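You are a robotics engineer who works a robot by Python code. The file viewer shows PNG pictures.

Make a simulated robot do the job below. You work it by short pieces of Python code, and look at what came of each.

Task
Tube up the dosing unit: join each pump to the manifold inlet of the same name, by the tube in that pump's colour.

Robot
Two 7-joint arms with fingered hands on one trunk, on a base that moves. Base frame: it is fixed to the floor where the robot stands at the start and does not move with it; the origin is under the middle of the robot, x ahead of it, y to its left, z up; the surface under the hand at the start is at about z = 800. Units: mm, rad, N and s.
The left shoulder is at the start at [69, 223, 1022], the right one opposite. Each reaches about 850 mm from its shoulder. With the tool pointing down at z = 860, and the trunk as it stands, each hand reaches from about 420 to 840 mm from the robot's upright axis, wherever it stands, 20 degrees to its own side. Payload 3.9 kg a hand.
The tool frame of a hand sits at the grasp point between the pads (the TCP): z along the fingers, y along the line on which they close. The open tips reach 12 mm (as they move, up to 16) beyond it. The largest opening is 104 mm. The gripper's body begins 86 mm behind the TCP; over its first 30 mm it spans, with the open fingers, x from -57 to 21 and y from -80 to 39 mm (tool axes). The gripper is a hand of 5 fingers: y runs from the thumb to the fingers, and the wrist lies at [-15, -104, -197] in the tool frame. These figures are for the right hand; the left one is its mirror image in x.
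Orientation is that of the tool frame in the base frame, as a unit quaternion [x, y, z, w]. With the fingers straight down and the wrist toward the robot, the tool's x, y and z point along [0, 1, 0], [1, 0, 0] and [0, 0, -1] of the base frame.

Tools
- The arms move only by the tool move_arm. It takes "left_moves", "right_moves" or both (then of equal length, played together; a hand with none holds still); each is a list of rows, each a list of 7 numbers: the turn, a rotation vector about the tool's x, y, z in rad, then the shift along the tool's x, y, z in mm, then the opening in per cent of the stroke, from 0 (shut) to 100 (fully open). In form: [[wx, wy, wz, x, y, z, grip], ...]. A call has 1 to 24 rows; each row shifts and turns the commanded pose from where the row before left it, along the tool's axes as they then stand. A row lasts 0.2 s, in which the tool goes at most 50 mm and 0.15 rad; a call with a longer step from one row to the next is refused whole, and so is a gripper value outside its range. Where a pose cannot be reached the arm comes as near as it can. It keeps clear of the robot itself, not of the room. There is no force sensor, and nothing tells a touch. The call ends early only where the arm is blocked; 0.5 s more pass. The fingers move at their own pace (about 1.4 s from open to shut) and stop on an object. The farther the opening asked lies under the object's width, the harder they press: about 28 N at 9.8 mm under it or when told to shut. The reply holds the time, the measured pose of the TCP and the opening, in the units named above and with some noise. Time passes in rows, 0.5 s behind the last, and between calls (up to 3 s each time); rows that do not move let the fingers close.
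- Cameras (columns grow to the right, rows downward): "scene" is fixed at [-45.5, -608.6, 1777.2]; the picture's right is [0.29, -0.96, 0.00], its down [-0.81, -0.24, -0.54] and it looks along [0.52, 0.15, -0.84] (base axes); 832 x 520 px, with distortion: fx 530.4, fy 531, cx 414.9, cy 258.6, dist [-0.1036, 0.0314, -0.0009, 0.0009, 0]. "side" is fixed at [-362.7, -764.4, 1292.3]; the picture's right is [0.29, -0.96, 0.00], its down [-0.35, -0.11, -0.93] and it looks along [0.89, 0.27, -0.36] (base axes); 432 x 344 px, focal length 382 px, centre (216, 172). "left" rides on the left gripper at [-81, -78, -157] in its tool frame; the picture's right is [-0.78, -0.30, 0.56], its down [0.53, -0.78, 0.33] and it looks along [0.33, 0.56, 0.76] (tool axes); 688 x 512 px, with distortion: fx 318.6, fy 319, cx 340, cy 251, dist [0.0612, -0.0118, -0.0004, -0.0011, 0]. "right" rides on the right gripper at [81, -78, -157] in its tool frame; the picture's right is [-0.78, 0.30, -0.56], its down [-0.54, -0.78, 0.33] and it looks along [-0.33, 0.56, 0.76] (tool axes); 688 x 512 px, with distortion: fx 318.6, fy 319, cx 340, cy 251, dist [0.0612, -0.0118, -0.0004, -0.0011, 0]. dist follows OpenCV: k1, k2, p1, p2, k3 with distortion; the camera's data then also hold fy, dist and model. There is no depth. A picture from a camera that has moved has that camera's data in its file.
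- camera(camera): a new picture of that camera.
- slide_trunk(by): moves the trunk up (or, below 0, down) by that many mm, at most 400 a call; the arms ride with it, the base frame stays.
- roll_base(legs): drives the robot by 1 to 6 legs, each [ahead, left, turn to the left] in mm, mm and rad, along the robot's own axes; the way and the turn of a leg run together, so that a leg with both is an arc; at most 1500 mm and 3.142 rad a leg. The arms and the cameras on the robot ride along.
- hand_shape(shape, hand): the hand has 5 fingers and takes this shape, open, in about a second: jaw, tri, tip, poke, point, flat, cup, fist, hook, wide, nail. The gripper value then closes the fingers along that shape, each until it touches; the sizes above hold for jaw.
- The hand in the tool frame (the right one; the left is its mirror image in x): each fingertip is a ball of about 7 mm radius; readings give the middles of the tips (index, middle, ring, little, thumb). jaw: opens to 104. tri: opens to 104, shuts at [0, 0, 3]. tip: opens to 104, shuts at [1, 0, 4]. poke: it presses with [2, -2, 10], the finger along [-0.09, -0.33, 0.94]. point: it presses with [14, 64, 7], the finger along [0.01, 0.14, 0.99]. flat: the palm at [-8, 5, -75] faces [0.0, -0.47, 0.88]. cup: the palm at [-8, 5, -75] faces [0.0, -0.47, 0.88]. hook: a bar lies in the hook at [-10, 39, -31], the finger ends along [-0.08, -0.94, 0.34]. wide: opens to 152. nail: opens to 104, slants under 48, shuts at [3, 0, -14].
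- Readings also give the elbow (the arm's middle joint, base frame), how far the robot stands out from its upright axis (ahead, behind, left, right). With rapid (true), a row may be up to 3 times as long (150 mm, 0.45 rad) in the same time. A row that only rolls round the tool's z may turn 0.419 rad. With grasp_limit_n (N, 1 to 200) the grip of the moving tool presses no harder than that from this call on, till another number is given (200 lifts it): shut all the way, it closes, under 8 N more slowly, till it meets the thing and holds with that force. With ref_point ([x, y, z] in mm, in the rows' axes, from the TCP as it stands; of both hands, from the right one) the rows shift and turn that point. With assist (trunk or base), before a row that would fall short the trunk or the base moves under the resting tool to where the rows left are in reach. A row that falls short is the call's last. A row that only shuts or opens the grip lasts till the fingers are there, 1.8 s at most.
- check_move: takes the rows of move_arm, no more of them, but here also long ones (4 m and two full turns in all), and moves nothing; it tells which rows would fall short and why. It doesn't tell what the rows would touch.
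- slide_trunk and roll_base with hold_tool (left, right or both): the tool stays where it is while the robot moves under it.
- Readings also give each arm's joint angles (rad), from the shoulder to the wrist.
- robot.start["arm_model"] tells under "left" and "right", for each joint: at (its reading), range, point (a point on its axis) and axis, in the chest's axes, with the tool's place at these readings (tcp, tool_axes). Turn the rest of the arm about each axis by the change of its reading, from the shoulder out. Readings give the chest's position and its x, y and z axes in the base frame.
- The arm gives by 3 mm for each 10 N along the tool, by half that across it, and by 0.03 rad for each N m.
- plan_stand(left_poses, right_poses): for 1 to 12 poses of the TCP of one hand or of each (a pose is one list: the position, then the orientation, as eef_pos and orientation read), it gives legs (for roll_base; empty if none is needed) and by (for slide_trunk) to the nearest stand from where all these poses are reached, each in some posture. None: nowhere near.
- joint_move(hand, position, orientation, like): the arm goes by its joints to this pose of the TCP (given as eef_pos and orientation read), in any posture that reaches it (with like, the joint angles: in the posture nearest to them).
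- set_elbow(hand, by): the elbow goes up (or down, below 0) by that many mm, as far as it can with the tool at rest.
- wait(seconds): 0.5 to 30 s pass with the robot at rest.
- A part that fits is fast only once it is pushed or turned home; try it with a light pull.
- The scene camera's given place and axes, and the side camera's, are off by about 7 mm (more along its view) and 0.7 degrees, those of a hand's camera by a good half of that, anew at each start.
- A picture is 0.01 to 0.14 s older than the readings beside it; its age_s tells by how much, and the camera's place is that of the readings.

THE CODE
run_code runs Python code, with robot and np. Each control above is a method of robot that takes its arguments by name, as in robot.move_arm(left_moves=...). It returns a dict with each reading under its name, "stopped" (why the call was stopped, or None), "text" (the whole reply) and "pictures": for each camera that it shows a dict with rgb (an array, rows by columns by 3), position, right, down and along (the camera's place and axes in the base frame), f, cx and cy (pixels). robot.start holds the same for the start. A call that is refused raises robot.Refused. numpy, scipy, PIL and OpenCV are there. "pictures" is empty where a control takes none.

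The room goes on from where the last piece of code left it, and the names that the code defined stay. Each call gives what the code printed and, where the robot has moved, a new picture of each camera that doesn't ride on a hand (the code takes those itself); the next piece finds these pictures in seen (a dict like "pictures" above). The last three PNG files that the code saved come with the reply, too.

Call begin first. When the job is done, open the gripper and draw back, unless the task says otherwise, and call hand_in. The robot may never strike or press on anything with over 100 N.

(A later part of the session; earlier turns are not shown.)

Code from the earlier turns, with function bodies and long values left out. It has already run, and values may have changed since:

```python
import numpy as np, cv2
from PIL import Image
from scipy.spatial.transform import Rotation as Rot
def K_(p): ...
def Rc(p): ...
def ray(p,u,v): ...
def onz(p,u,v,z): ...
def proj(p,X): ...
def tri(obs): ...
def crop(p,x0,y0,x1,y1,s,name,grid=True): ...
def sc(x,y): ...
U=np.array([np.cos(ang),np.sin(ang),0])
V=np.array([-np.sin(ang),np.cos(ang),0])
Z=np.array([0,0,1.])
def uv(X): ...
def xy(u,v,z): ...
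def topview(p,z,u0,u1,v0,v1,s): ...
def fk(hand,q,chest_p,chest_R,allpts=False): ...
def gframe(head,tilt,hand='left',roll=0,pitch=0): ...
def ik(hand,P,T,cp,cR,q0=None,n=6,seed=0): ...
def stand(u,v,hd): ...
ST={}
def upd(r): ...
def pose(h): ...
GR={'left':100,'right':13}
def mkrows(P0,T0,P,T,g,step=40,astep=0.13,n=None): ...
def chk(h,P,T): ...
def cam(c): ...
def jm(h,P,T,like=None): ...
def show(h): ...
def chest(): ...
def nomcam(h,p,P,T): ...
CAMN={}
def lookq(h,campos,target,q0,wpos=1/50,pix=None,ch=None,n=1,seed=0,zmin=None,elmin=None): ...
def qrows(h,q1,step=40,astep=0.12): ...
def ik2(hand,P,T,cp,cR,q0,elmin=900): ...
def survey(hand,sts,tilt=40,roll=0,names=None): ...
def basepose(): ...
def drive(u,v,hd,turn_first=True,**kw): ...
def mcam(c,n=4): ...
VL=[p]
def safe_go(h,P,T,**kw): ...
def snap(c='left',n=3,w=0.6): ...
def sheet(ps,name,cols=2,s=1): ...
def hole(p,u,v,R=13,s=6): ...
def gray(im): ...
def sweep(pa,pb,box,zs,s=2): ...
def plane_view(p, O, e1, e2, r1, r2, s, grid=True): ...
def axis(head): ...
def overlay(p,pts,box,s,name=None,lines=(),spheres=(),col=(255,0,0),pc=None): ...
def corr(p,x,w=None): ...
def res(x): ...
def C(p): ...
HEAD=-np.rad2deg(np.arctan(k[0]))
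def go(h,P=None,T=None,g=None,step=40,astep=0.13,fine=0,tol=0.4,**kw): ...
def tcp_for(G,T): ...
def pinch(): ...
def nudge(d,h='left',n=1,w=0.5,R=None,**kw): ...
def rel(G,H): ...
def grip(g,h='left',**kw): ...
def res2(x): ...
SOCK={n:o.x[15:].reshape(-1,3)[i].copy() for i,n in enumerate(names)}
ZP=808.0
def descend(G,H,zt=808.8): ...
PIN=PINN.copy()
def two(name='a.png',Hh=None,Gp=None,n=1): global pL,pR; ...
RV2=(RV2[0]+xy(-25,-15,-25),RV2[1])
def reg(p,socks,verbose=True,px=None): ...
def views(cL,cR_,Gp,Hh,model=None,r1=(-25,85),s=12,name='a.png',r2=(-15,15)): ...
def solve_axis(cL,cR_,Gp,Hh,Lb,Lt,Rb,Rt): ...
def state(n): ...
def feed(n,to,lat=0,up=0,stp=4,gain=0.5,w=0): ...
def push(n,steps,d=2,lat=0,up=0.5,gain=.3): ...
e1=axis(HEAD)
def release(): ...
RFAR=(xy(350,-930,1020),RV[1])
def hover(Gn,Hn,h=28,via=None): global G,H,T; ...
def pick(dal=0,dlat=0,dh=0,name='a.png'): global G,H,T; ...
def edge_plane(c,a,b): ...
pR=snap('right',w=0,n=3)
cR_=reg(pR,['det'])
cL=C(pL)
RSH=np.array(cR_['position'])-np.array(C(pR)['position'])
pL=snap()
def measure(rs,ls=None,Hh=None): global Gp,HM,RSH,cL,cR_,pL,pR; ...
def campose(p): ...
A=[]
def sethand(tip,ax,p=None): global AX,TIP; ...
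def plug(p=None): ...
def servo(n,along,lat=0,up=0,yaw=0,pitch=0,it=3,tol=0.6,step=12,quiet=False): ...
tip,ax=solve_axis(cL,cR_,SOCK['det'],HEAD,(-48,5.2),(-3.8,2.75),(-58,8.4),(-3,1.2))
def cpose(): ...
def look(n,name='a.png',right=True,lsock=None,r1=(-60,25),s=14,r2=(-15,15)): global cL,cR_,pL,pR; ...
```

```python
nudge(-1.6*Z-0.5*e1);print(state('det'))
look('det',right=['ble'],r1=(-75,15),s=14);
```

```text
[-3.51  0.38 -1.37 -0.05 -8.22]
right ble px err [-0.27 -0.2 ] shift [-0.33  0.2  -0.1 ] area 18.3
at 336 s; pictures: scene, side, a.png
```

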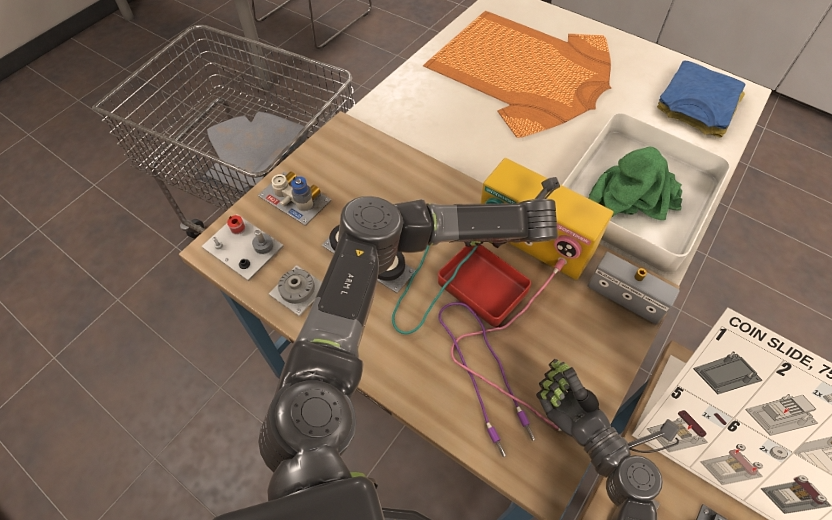

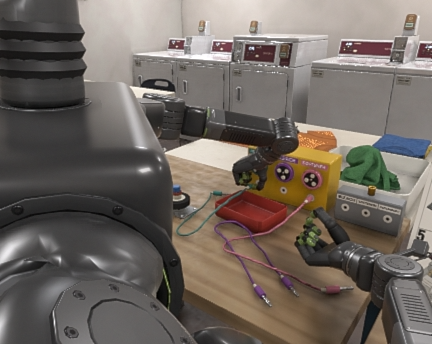

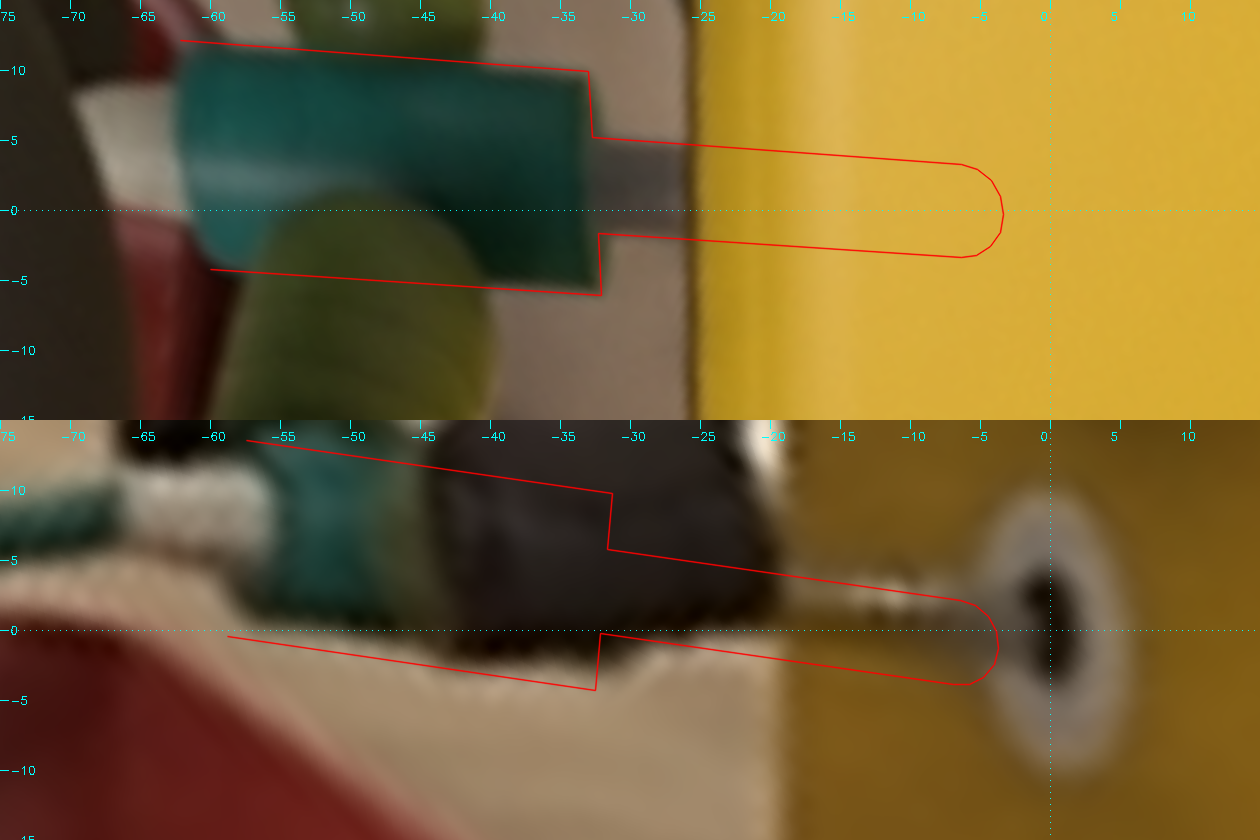

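```python
ims=[]
for i in range(2):
    nudge(3.3*e1-0.15*Z);print(state('det'),ST['left_grip_width'],ST['left_fingertips'][0],ST['left_fingertips'][4])
    ims.append(look('det',None,right=['ble'],r1=(-75,15),s=11))
sheet([i[0] for i in ims]+[i[1] for i in ims],'a.png')
```

```text
[-1.63  1.05 -0.51 -0.15 -8.14] 5.8 [-4.3, 8.9, -13.6] [-2.6, -13.2, -14.6]
right ble px err [-0.27 -0.2 ] shift [-0.34  0.21 -0.11] area 18.1
[ 2.33  1.36 -2.3  -0.04 -8.15] 5.8 [-4.3, 8.9, -13.6] [-2.6, -13.2, -14.6]
right ble px err [-0.29 -0.2 ] shift [-0.36  0.21 -0.13] area 18.0
at 338 s; pictures: scene, side, a.png
```

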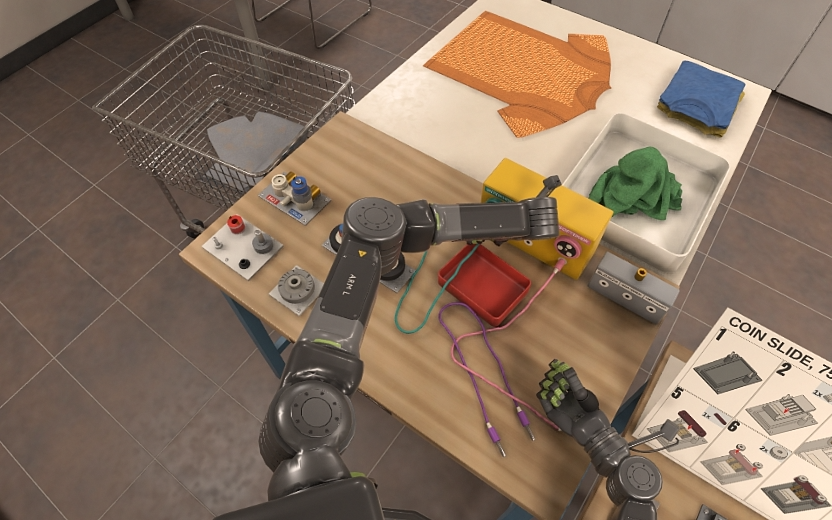

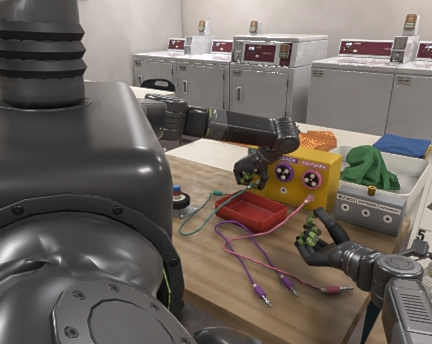

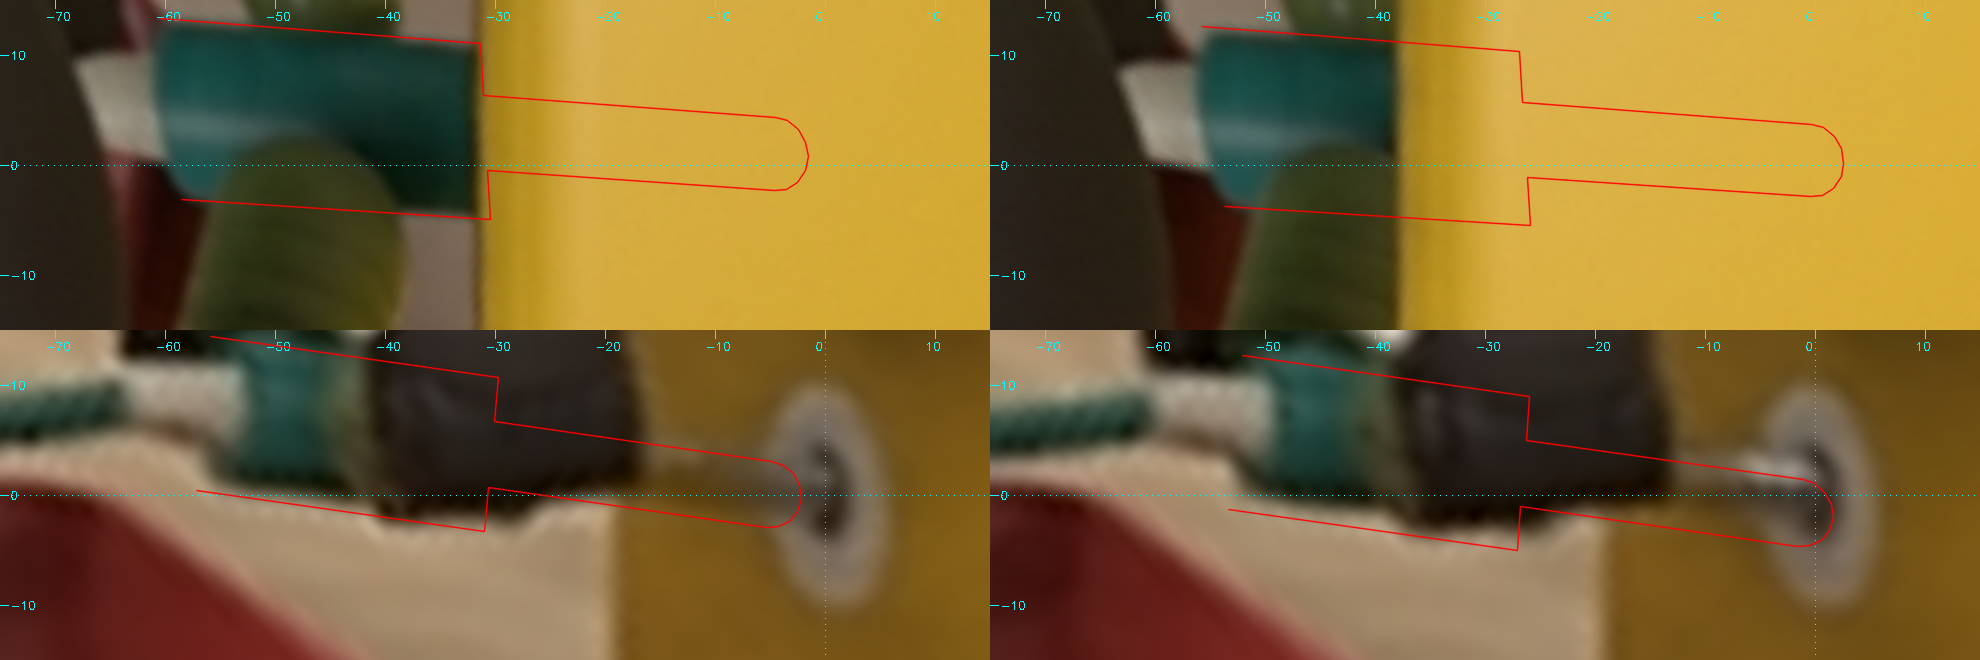

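```python
e2=axis(HEAD+90)
def about(d,rv,c=None,n=1,w=.5):
    P0,T0=pose('left');c=PIN if c is None else c
    T1=Rot.from_rotvec(rv).as_matrix()@T0;P1=P0+T0@c+d-T1@c
    r=upd(robot.move_arm(left_moves=mkrows(P0,T0,P1,T1,GR['left'],n=n)))
    if w: upd(robot.wait(seconds=w))
    return r
def ft(): return (ST['left_grip_width'],ST['left_fingertips'][0],ST['left_fingertips'][4])
ims=[]
for i in range(3):
    about(3.3*e1-1.75*Z,-e2*np.deg2rad(2.9));print(state('det'),*ft())
    ims.append(look('det',None,right=['ble'],r1=(-75,15),s=11)[1])
sheet(ims,'a.png',cols=1)
```

```text
[ 6.68  1.39 -0.93 -0.07 -5.24] 5.8 [-4.3, 8.9, -13.6] [-2.6, -13.2, -14.6]
right ble px err [-0.32 -0.1 ] shift [-0.33  0.17 -0.2 ] area 18.3
[ 9.2   0.57 -0.78  0.01 -2.04] 5.8 [-4.3, 8.9, -13.6] [-2.4, -13.7, -15.1]
right ble px err [-0.29 -0.15] shift [-0.28  0.15 -0.15] area 18.3
[12.76  0.2  -0.38 -0.06  0.32] 5.8 [-4.0, 9.0, -13.8] [-3.1, -13.8, -14.9]
right ble px err [-0.37 -0.15] shift [-0.35  0.19 -0.2 ] area 18.2
at 342 s; pictures: scene, side, a.png
```

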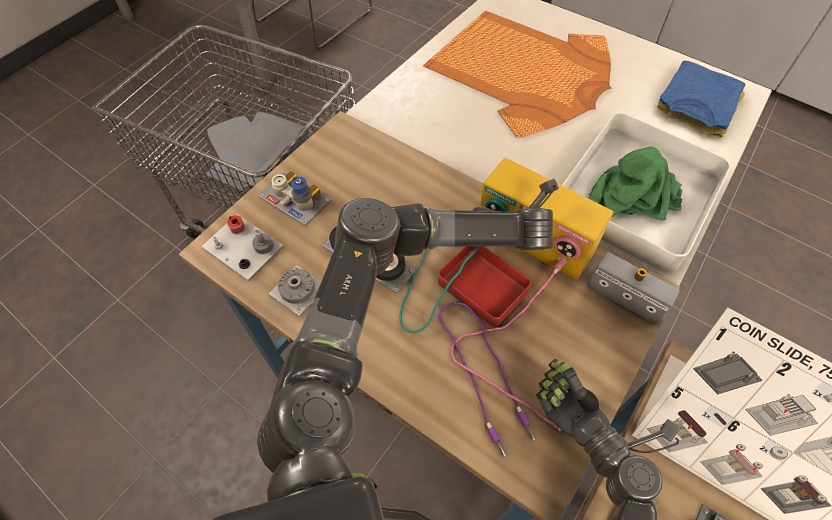

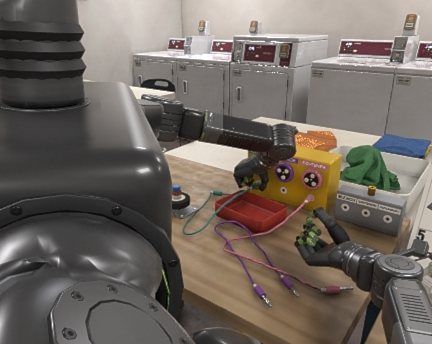

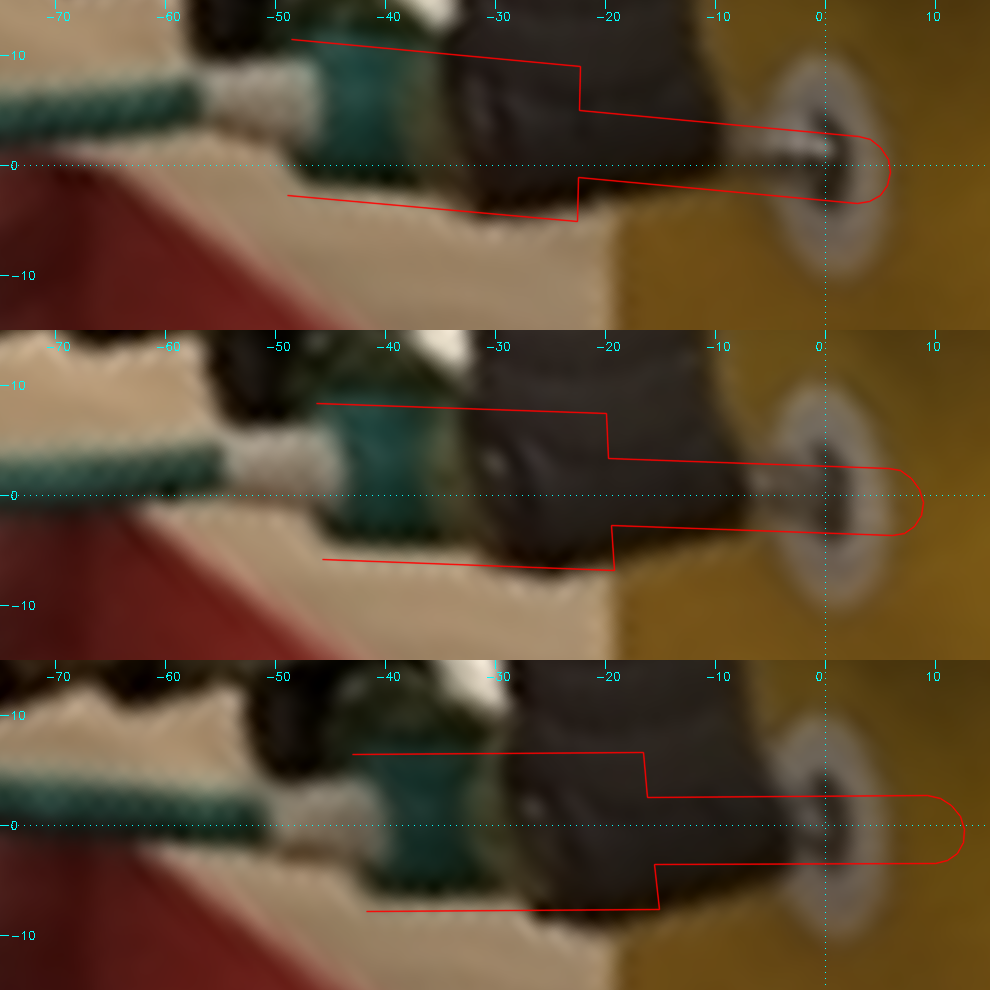

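```python
for i in range(5):
    about(3*e1,-e2*np.deg2rad(1.0 if i<3 else 0),w=0);print(state('det'),*ft())
ims=[look('det',None,right=['ble'],r1=(-60,10),s=11)[1]]
for i in range(3):
    nudge(2.5*e1);print(state('det'),*ft())
    ims.append(look('det',None,right=['ble'],r1=(-60,10),s=11)[1])
sheet(ims,'a.png',cols=2)
```

```text
[14.71  1.2   1.04 -0.06  1.41] 5.8 [-3.4, 8.7, -12.8] [-3.1, -13.8, -14.9]
[18.6   0.64  1.82 -0.12  2.51] 5.8 [-3.4, 8.7, -12.8] [-2.4, -12.6, -15.6]
[18.8   1.39  3.04 -0.13  3.34] 5.8 [-3.4, 8.7, -12.8] [-2.4, -12.6, -15.6]
[20.06  0.59  2.52 -0.07  3.48] 6.0 [-3.4, 8.7, -12.8] [-1.6, -13.5, -15.6]
[23.55  0.85  1.93 -0.23  3.47] 6.0 [-3.4, 8.7, -12.8] [-1.6, -13.5, -15.6]
right ble px err [-0.5  -0.36] shift [-0.6   0.38 -0.13] area 18.4
[27.56  0.91  3.05 -0.15  3.59] 6.0 [-3.4, 8.7, -12.8] [-1.6, -13.5, -15.6]
right ble px err [-0.53 -0.41] shift [-0.63  0.4  -0.12] area 18.4
[29.97  0.93  2.48 -0.17  3.44] 6.1 [-3.4, 8.7, -12.8] [-1.8, -12.9, -15.1]
right ble px err [-0.53 -0.37] shift [-0.59  0.37 -0.16] area 18.4
[30.42  0.45  2.14 -0.17  3.38] 6.1 [-3.4, 8.7, -12.8] [-1.8, -12.9, -15.1]
right ble px err [ 0.16 -1.57] shift [-0.72  0.85  1.44] area 18.2
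at 348 s; pictures: scene, side, a.png
```

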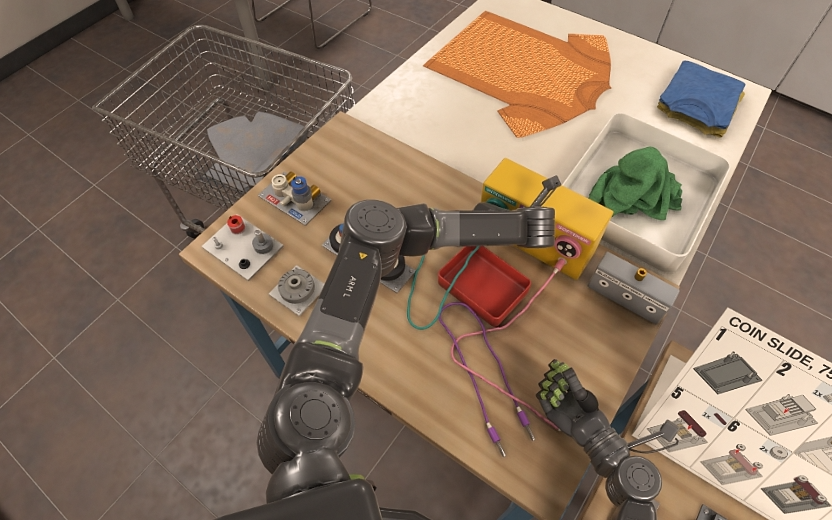

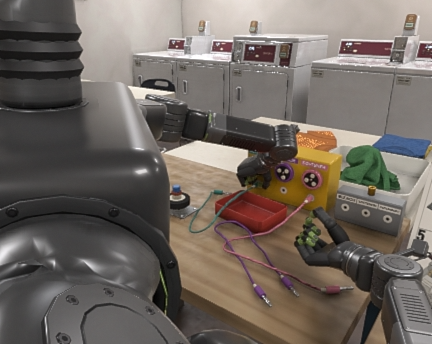

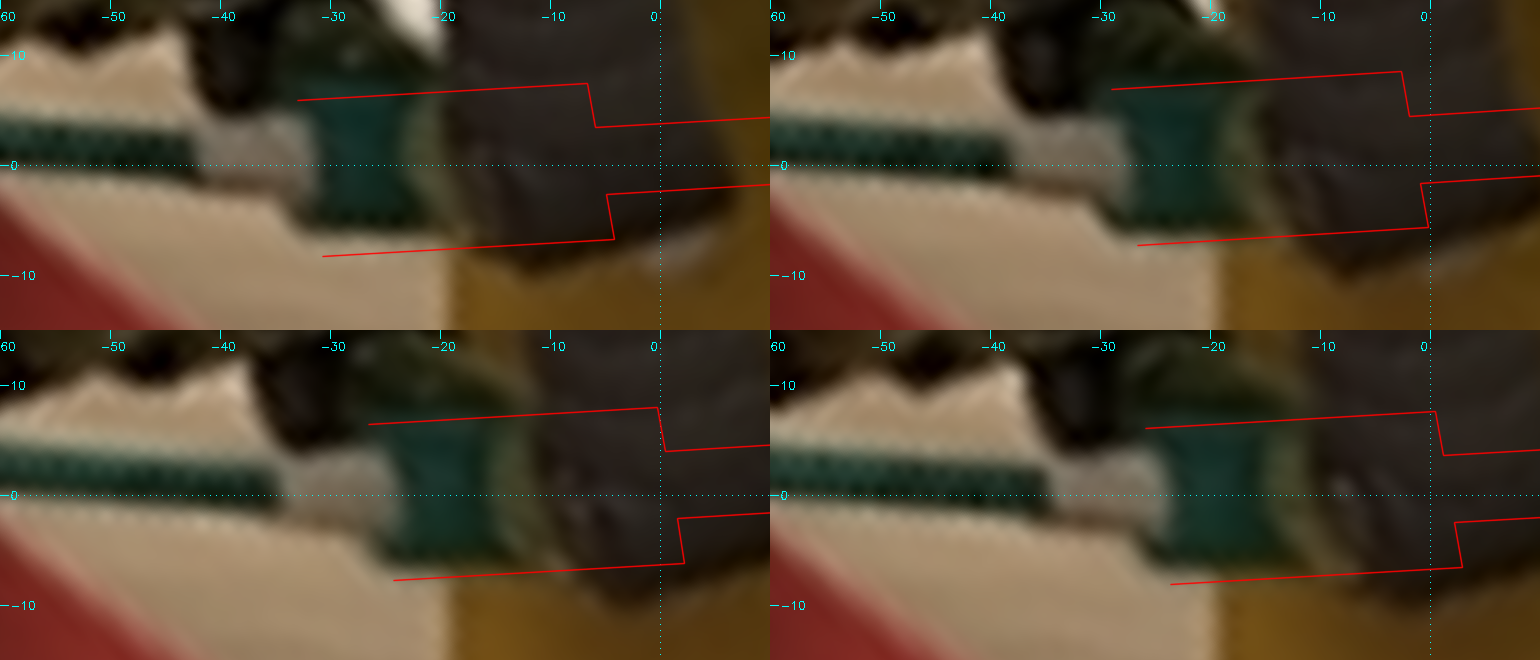

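```python
ims=[]
for d in (-5.5,-2,5,-3):
    nudge(d*e1);print(state('det'),*ft());ims.append(look('det',None,right=['ble'],r1=(-60,10),s=11)[1])
release()
T=gframe(-40,25);safe_go('left',tcp_for(xy(735,-300,915),T),T,step=25)
pL=snap();pR=snap('right',w=0)
cL=C(pL);cR_=reg(pR,['ble'])
ims+=views(cL,cR_,SOCK['det'],HEAD,(SOCK['det']+28.5*e1,e1),r1=(-60,10),s=11,name=None)
sheet(ims,'a.png');Image.fromarray(pL['rgb']).save('b.png')
```

```text
[29.5   0.57  2.05 -0.16  3.51] 6.0 [-3.4, 8.7, -12.8] [-2.7, -12.6, -14.7]
right ble px err [-0.28 -0.95] shift [-0.72  0.63  0.56] area 18.2
[28.75  1.05  2.31 -0.33  3.44] 5.8 [-3.4, 8.7, -12.8] [-4.8, -13.6, -15.3]
right ble px err [-0.3  -0.99] shift [-0.79  0.67  0.55] area 18.2
[29.52  0.45  2.48 -0.28  3.35] 5.7 [-3.4, 8.7, -12.8] [-2.5, -13.4, -15.3]
right ble px err [ 0.39 -0.56] shift [-0.01  0.21  0.85] area 18.3
[29.35  0.54  2.56 -0.27  3.41] 5.7 [-3.4, 8.7, -12.8] [-2.5, -13.4, -15.3]
right ble px err [ 0.68 -0.65] shift [0.19 0.16 1.18] area 18.2
grip 28 29.0 [-2.2, 21.8, -12.9] [-2.4, -23.3, -14.7]
right ble px err [ 0.65 -0.63] shift [0.15 0.17 1.13] area 18.2
at 359 s; pictures: scene, side, a.png, b.png
```

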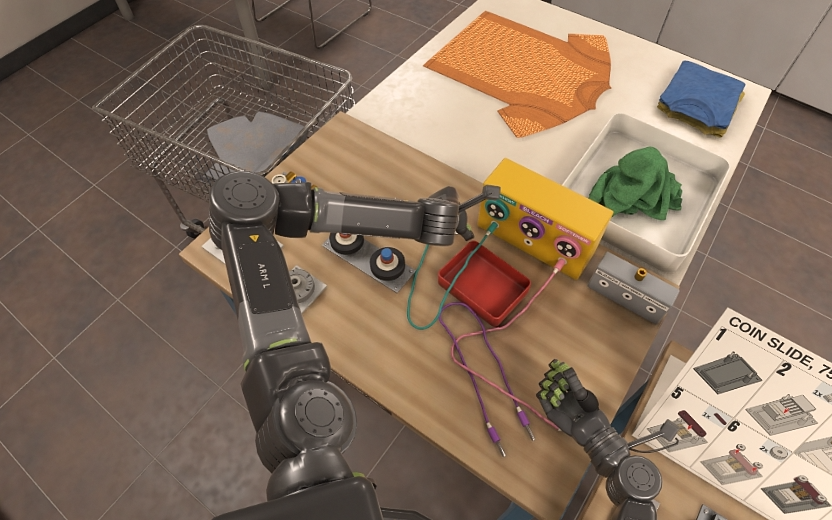

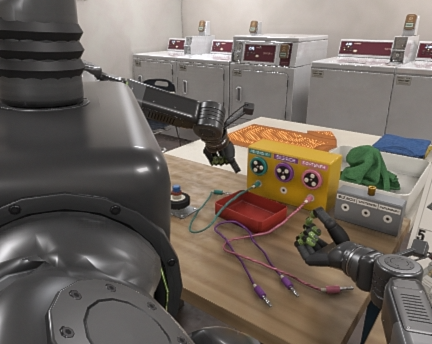

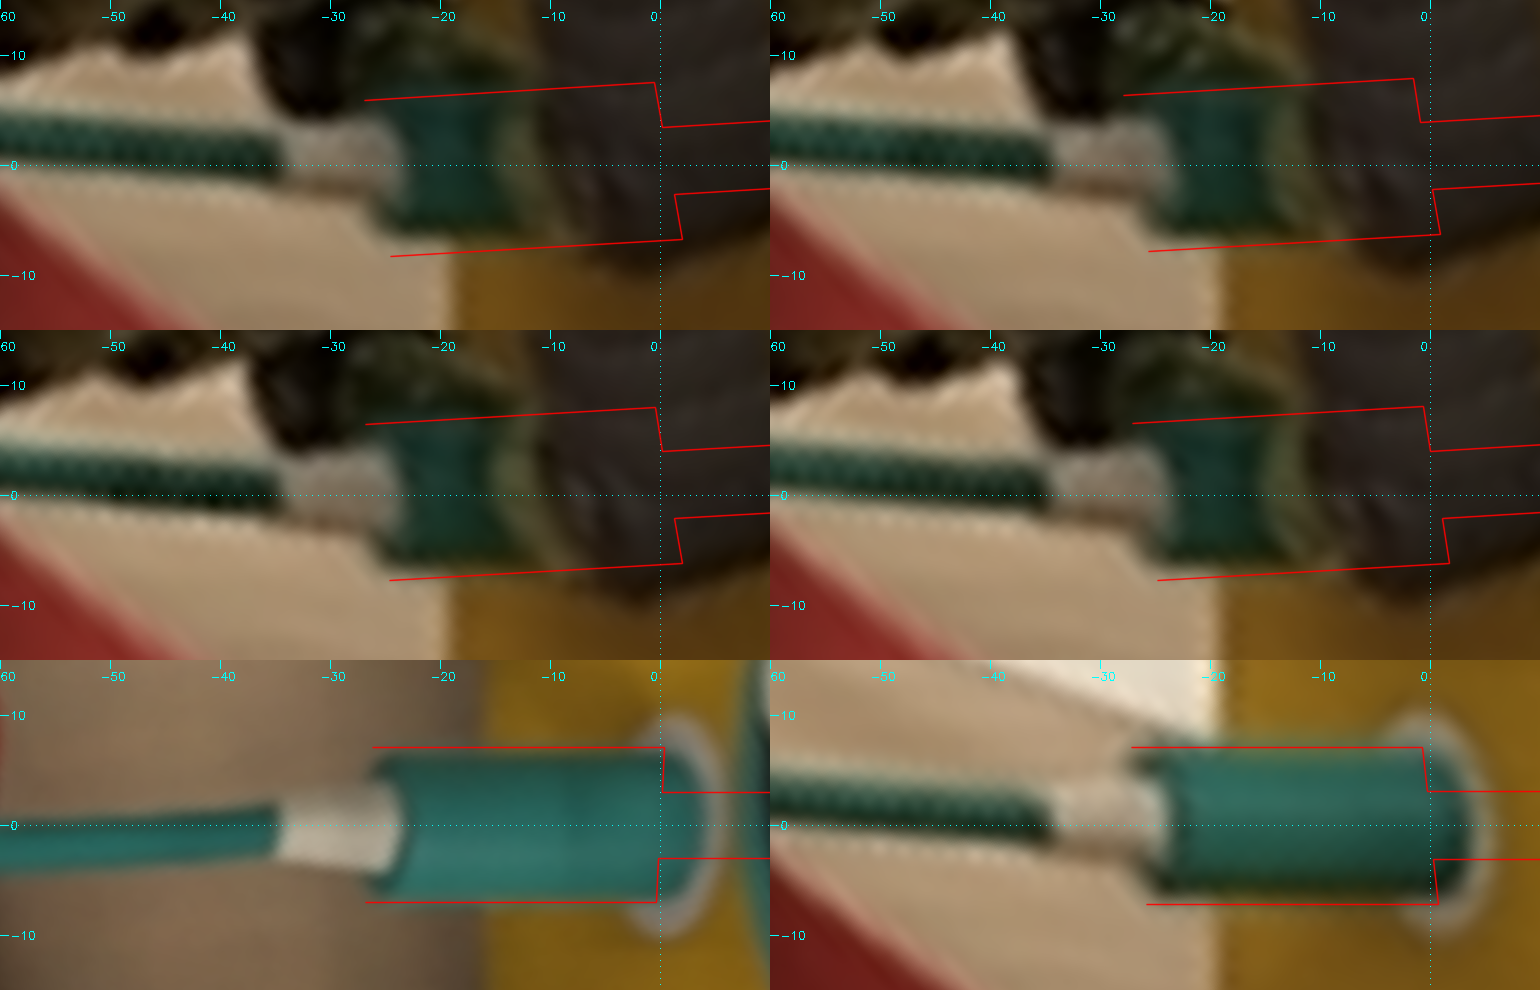

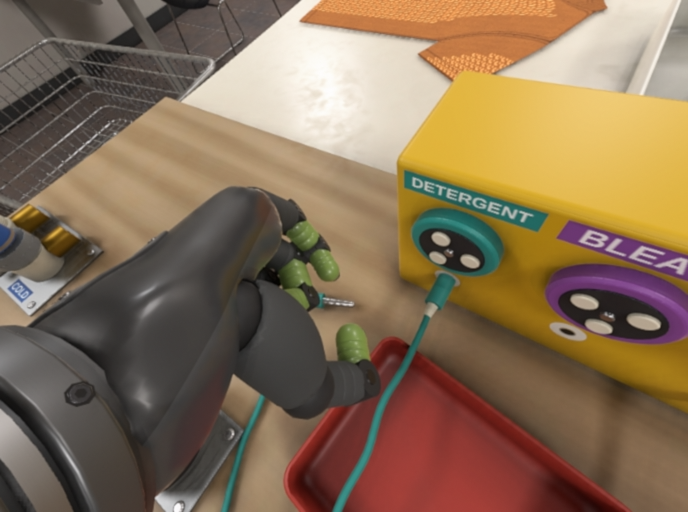

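```python
t=onz(C(pL),354,303,ZP);b=onz(C(pL),322,300.5,ZP);d=(t-b)/np.linalg.norm(t-b);Hn=np.rad2deg(np.arctan2(d@V,d@U));print(uv(t),uv(b),Hn)
safe_go('right',xy(440,-720,960),RV2[1]);safe_go('right',*RFAR)
TILT=20
hover(t-43.5*d,Hn,via=90)
```

```text
[ 769.42 -274.44  808.  ] [ 757.33 -246.71  808.  ] -66.45190798682798
go: off by [ 0.89  5.12 -1.1 ] mm 0.2 deg
go: off by [-2.78 -2.58 -4.1 ] mm 0.3 deg
left uvz [ 754.03 -235.95  822.5 ] q [1.025, 1.738, -1.59, 1.536, 0.918, -0.386, 1.611] elbow [ 384.4  -119.26 1175.6 ] w 29.0
[ 0.06  1.15 28.68]
at 367 s; pictures: scene, side, a.png
```

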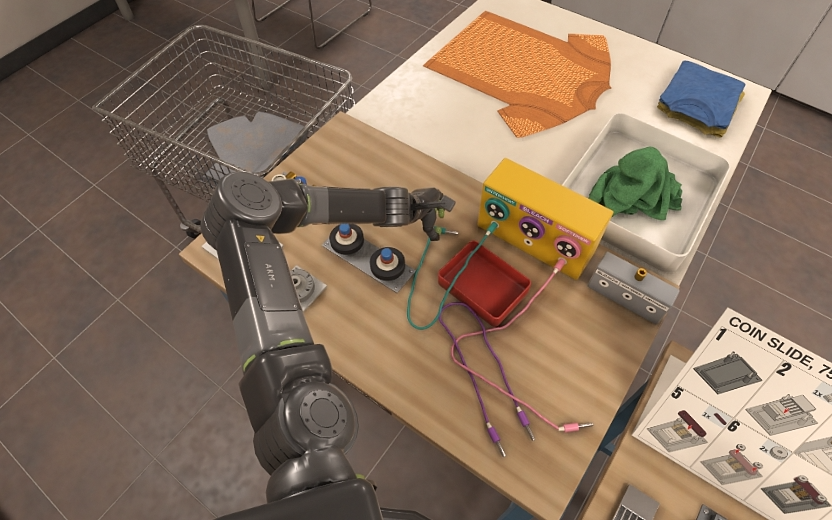

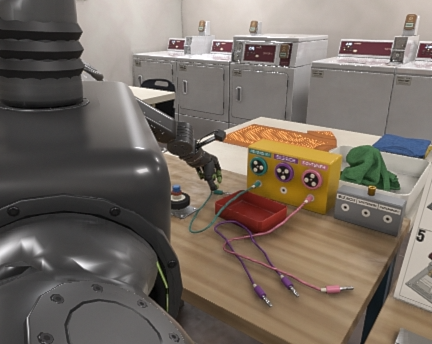

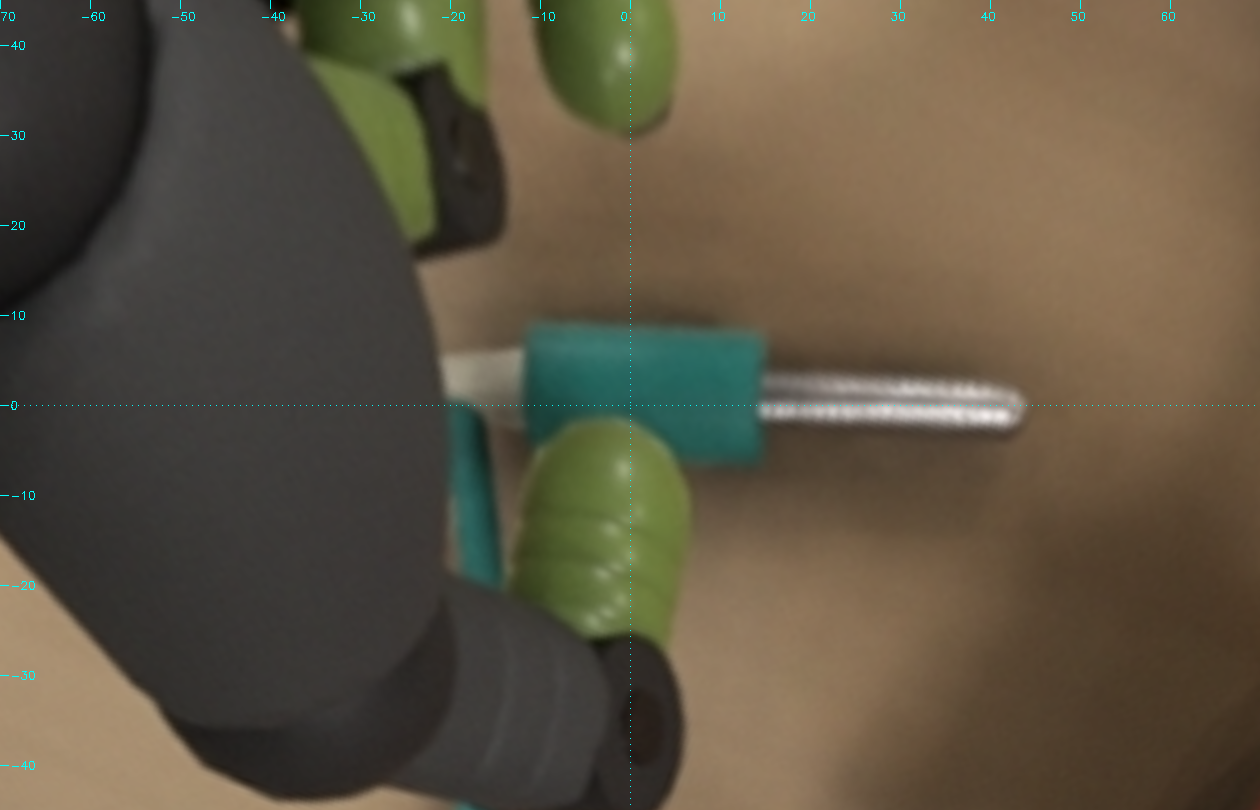

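```python
TILT=12
pick(1.8,1.6,-2.0)
```

```text
[0.65 0.25 5.02]
[ 1.37 -1.29  2.12] 29.0
[-0.67 -0.08 -1.28] 29.0
grip 0 9.2 [-3.6, 9.5, -13.4] [-2.4, -13.8, -14.8]
[-0.79 -0.13 -1.28] 8.4
[ 0.11 -0.18 16.02] 8.4
grip 0 7.1 [-4.0, 10.1, -13.1] [-2.9, -12.4, -14.7]
grip 0 6.1 [-4.9, 9.5, -12.5] [-1.1, -12.7, -14.9]
at 376 s; pictures: scene, side, a.png
```

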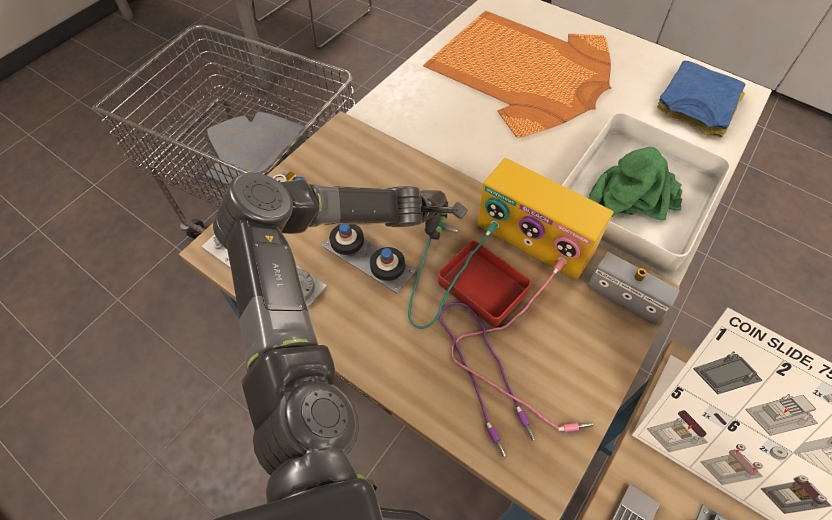

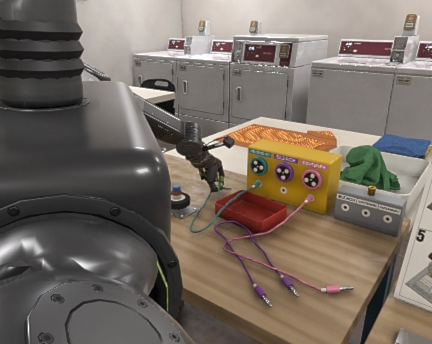

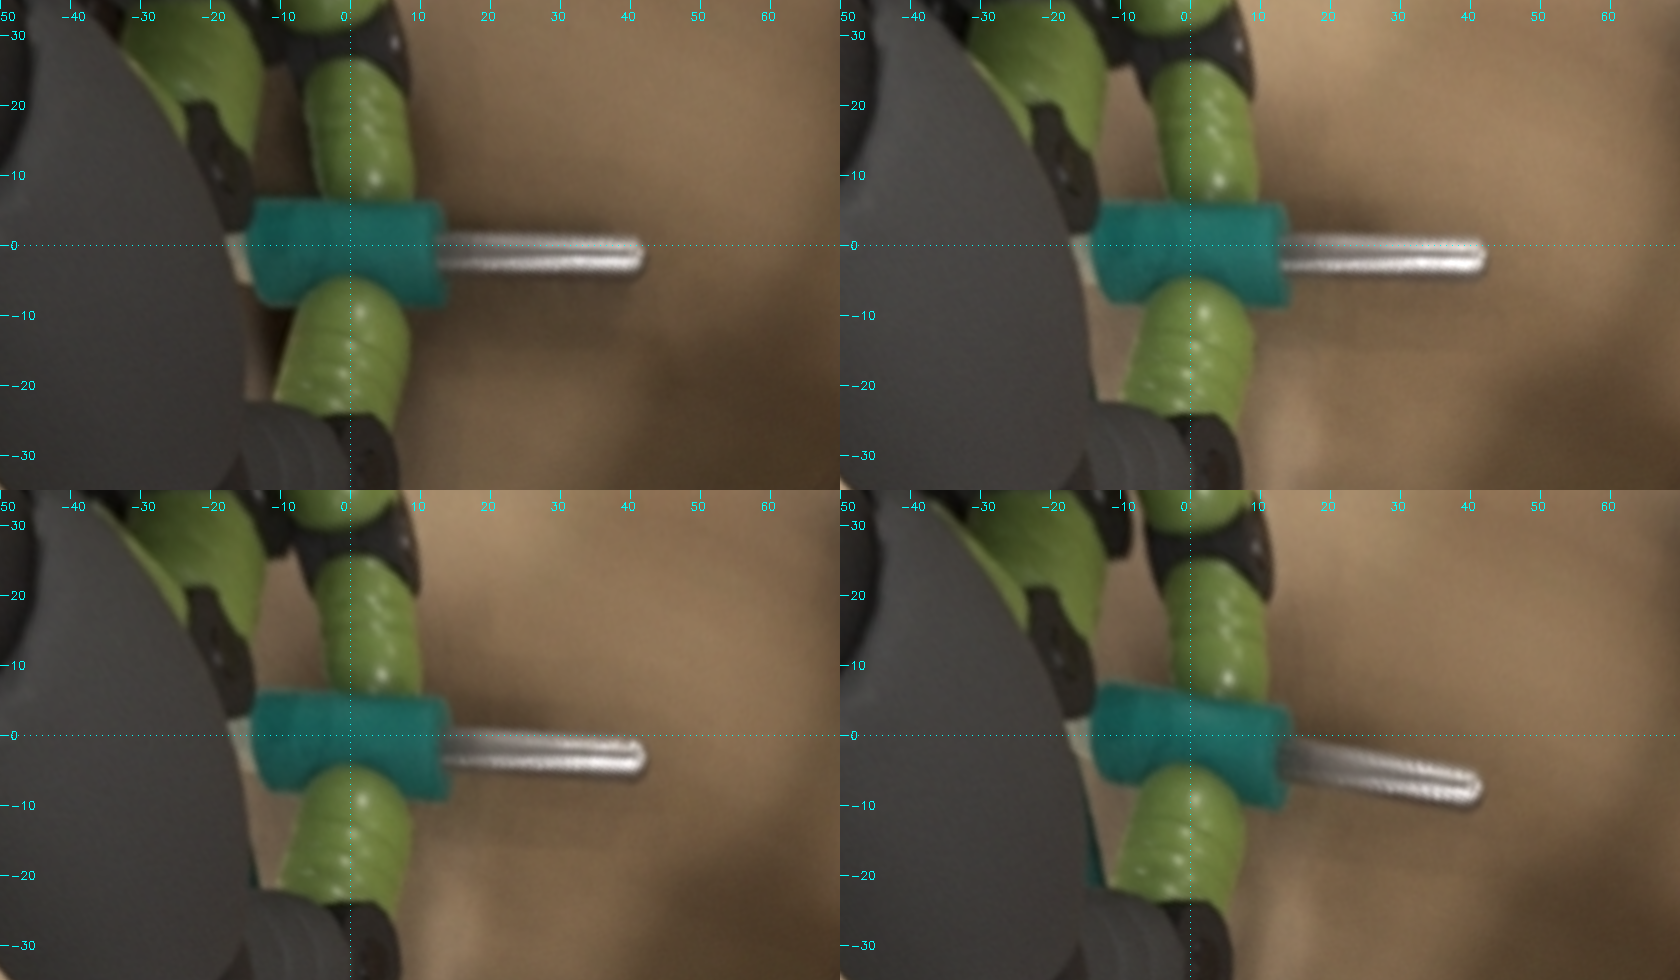

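```python
grip(0,grasp_limit_n=12)
ims=[];ok=True
for pp,h,ro in [((735,-245,930),-66,0),((680,-370,985),-60,0),((660,-490,965),-45,-10),((680,-590,925),-30,-20)]:
    T=gframe(h,15,roll=ro);ok=ok and safe_go('left',tcp_for(xy(*pp),T),T,step=20,astep=.1);print(ST['left_grip_width'])
    ims.append(np.hstack([crop(cam('scene'),360,180,680,420,2,None),crop(cam('side'),160,130,400,310,480/180,None)]))
show('left');sheet(ims,'a.png',cols=1)
```

```text
grip 0 5.8 [-8.6, 9.2, -13.0] [-2.1, -12.8, -14.9]
5.2
5.2
5.2
5.2
left uvz [ 677.15 -597.29  912.6 ] q [1.23, 0.974, -1.126, 1.712, 0.99, -1.782, 2.445] elbow [ 513.9  -306.77 1087.  ] w 5.2
at 385 s; pictures: scene, side, a.png
```

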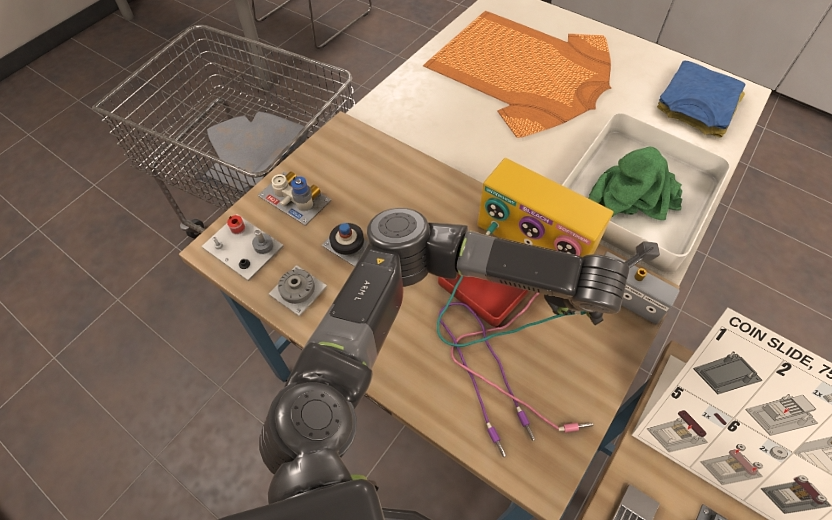

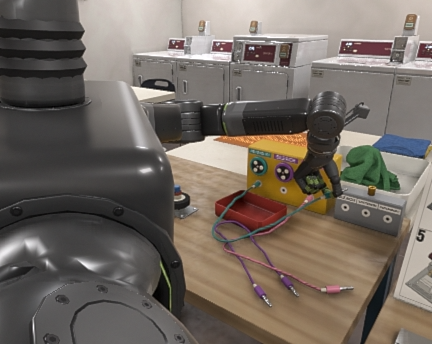

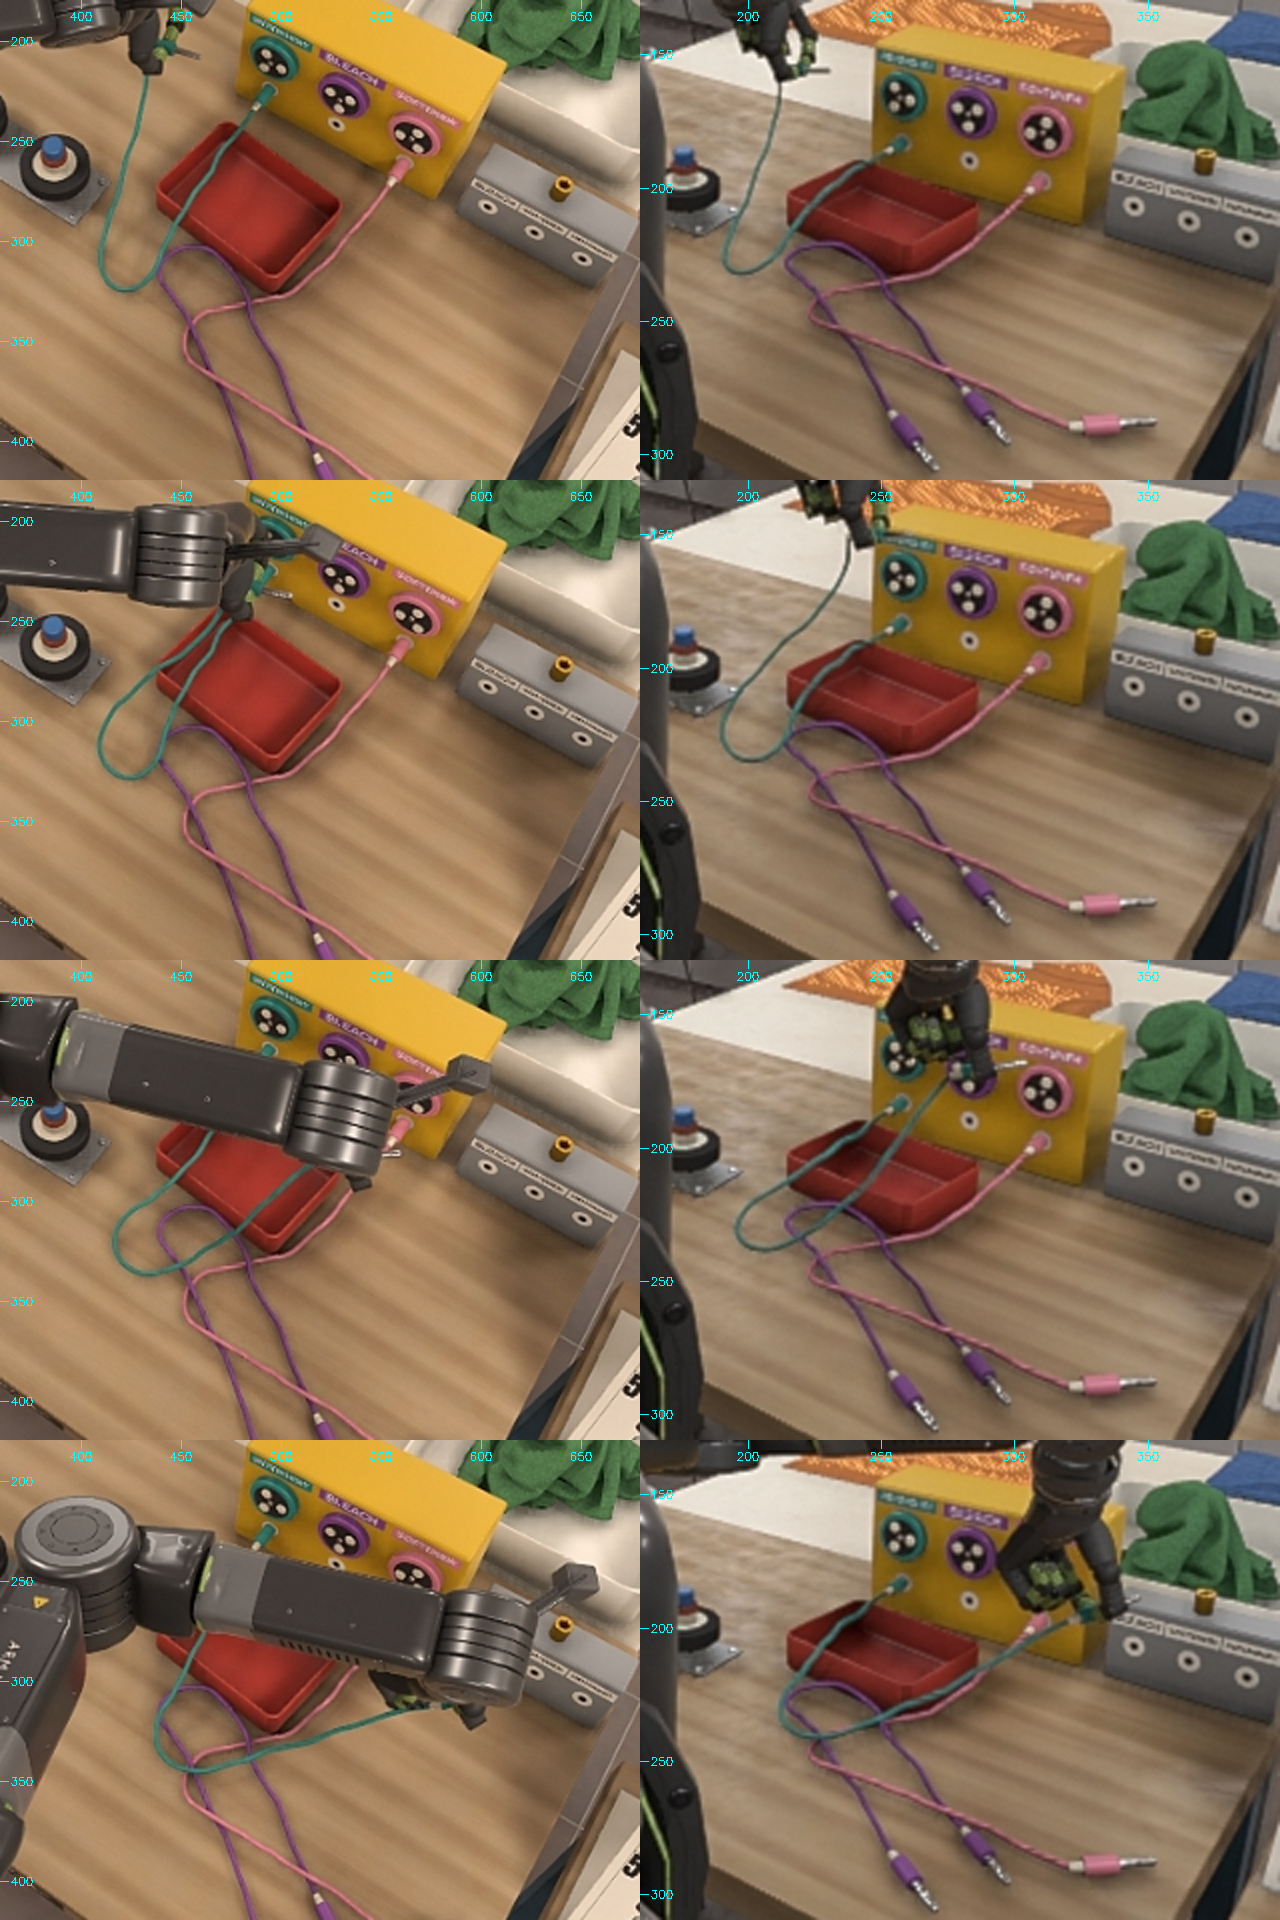

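```python
H=-22;T=gframe(H,15);Gd=xy(695,-615,ZP)
safe_go('left',tcp_for(Gd+Z*50,T),T,step=20,astep=.1)
safe_go('left',tcp_for(Gd+Z*16,T),T,step=15);print(*ft())
p=snap(n=1);a=plane_view(C(p),pinch(),axis(H),axis(H+90),(-70,70),(-45,45),7)
grip(0,grasp_limit_n=5)
go('left',tcp_for(Gd+Z*2.5,T),T,step=4);print(rel(Gd,H),*ft())
grip(27);upd(robot.wait(seconds=1));p=snap(n=1);b=plane_view(C(p),Gd,axis(H),axis(H+90),(-70,70),(-45,45),7)
G=Gd;sheet([a,b],'a.png')
```

```text
5.2 [-9.8, 7.5, -12.9] [-2.9, -13.1, -14.9]
grip 0 5.4 [-3.8, 10.0, -11.9] [-4.2, -14.0, -15.1]
[0.48 0.45 1.2 ] 5.4 [-3.8, 10.0, -11.9] [-3.0, -14.3, -14.5]
grip 27 28.3 [-1.5, 21.8, -13.9] [-1.6, -21.8, -15.2]
at 394 s; pictures: scene, side, a.png
```

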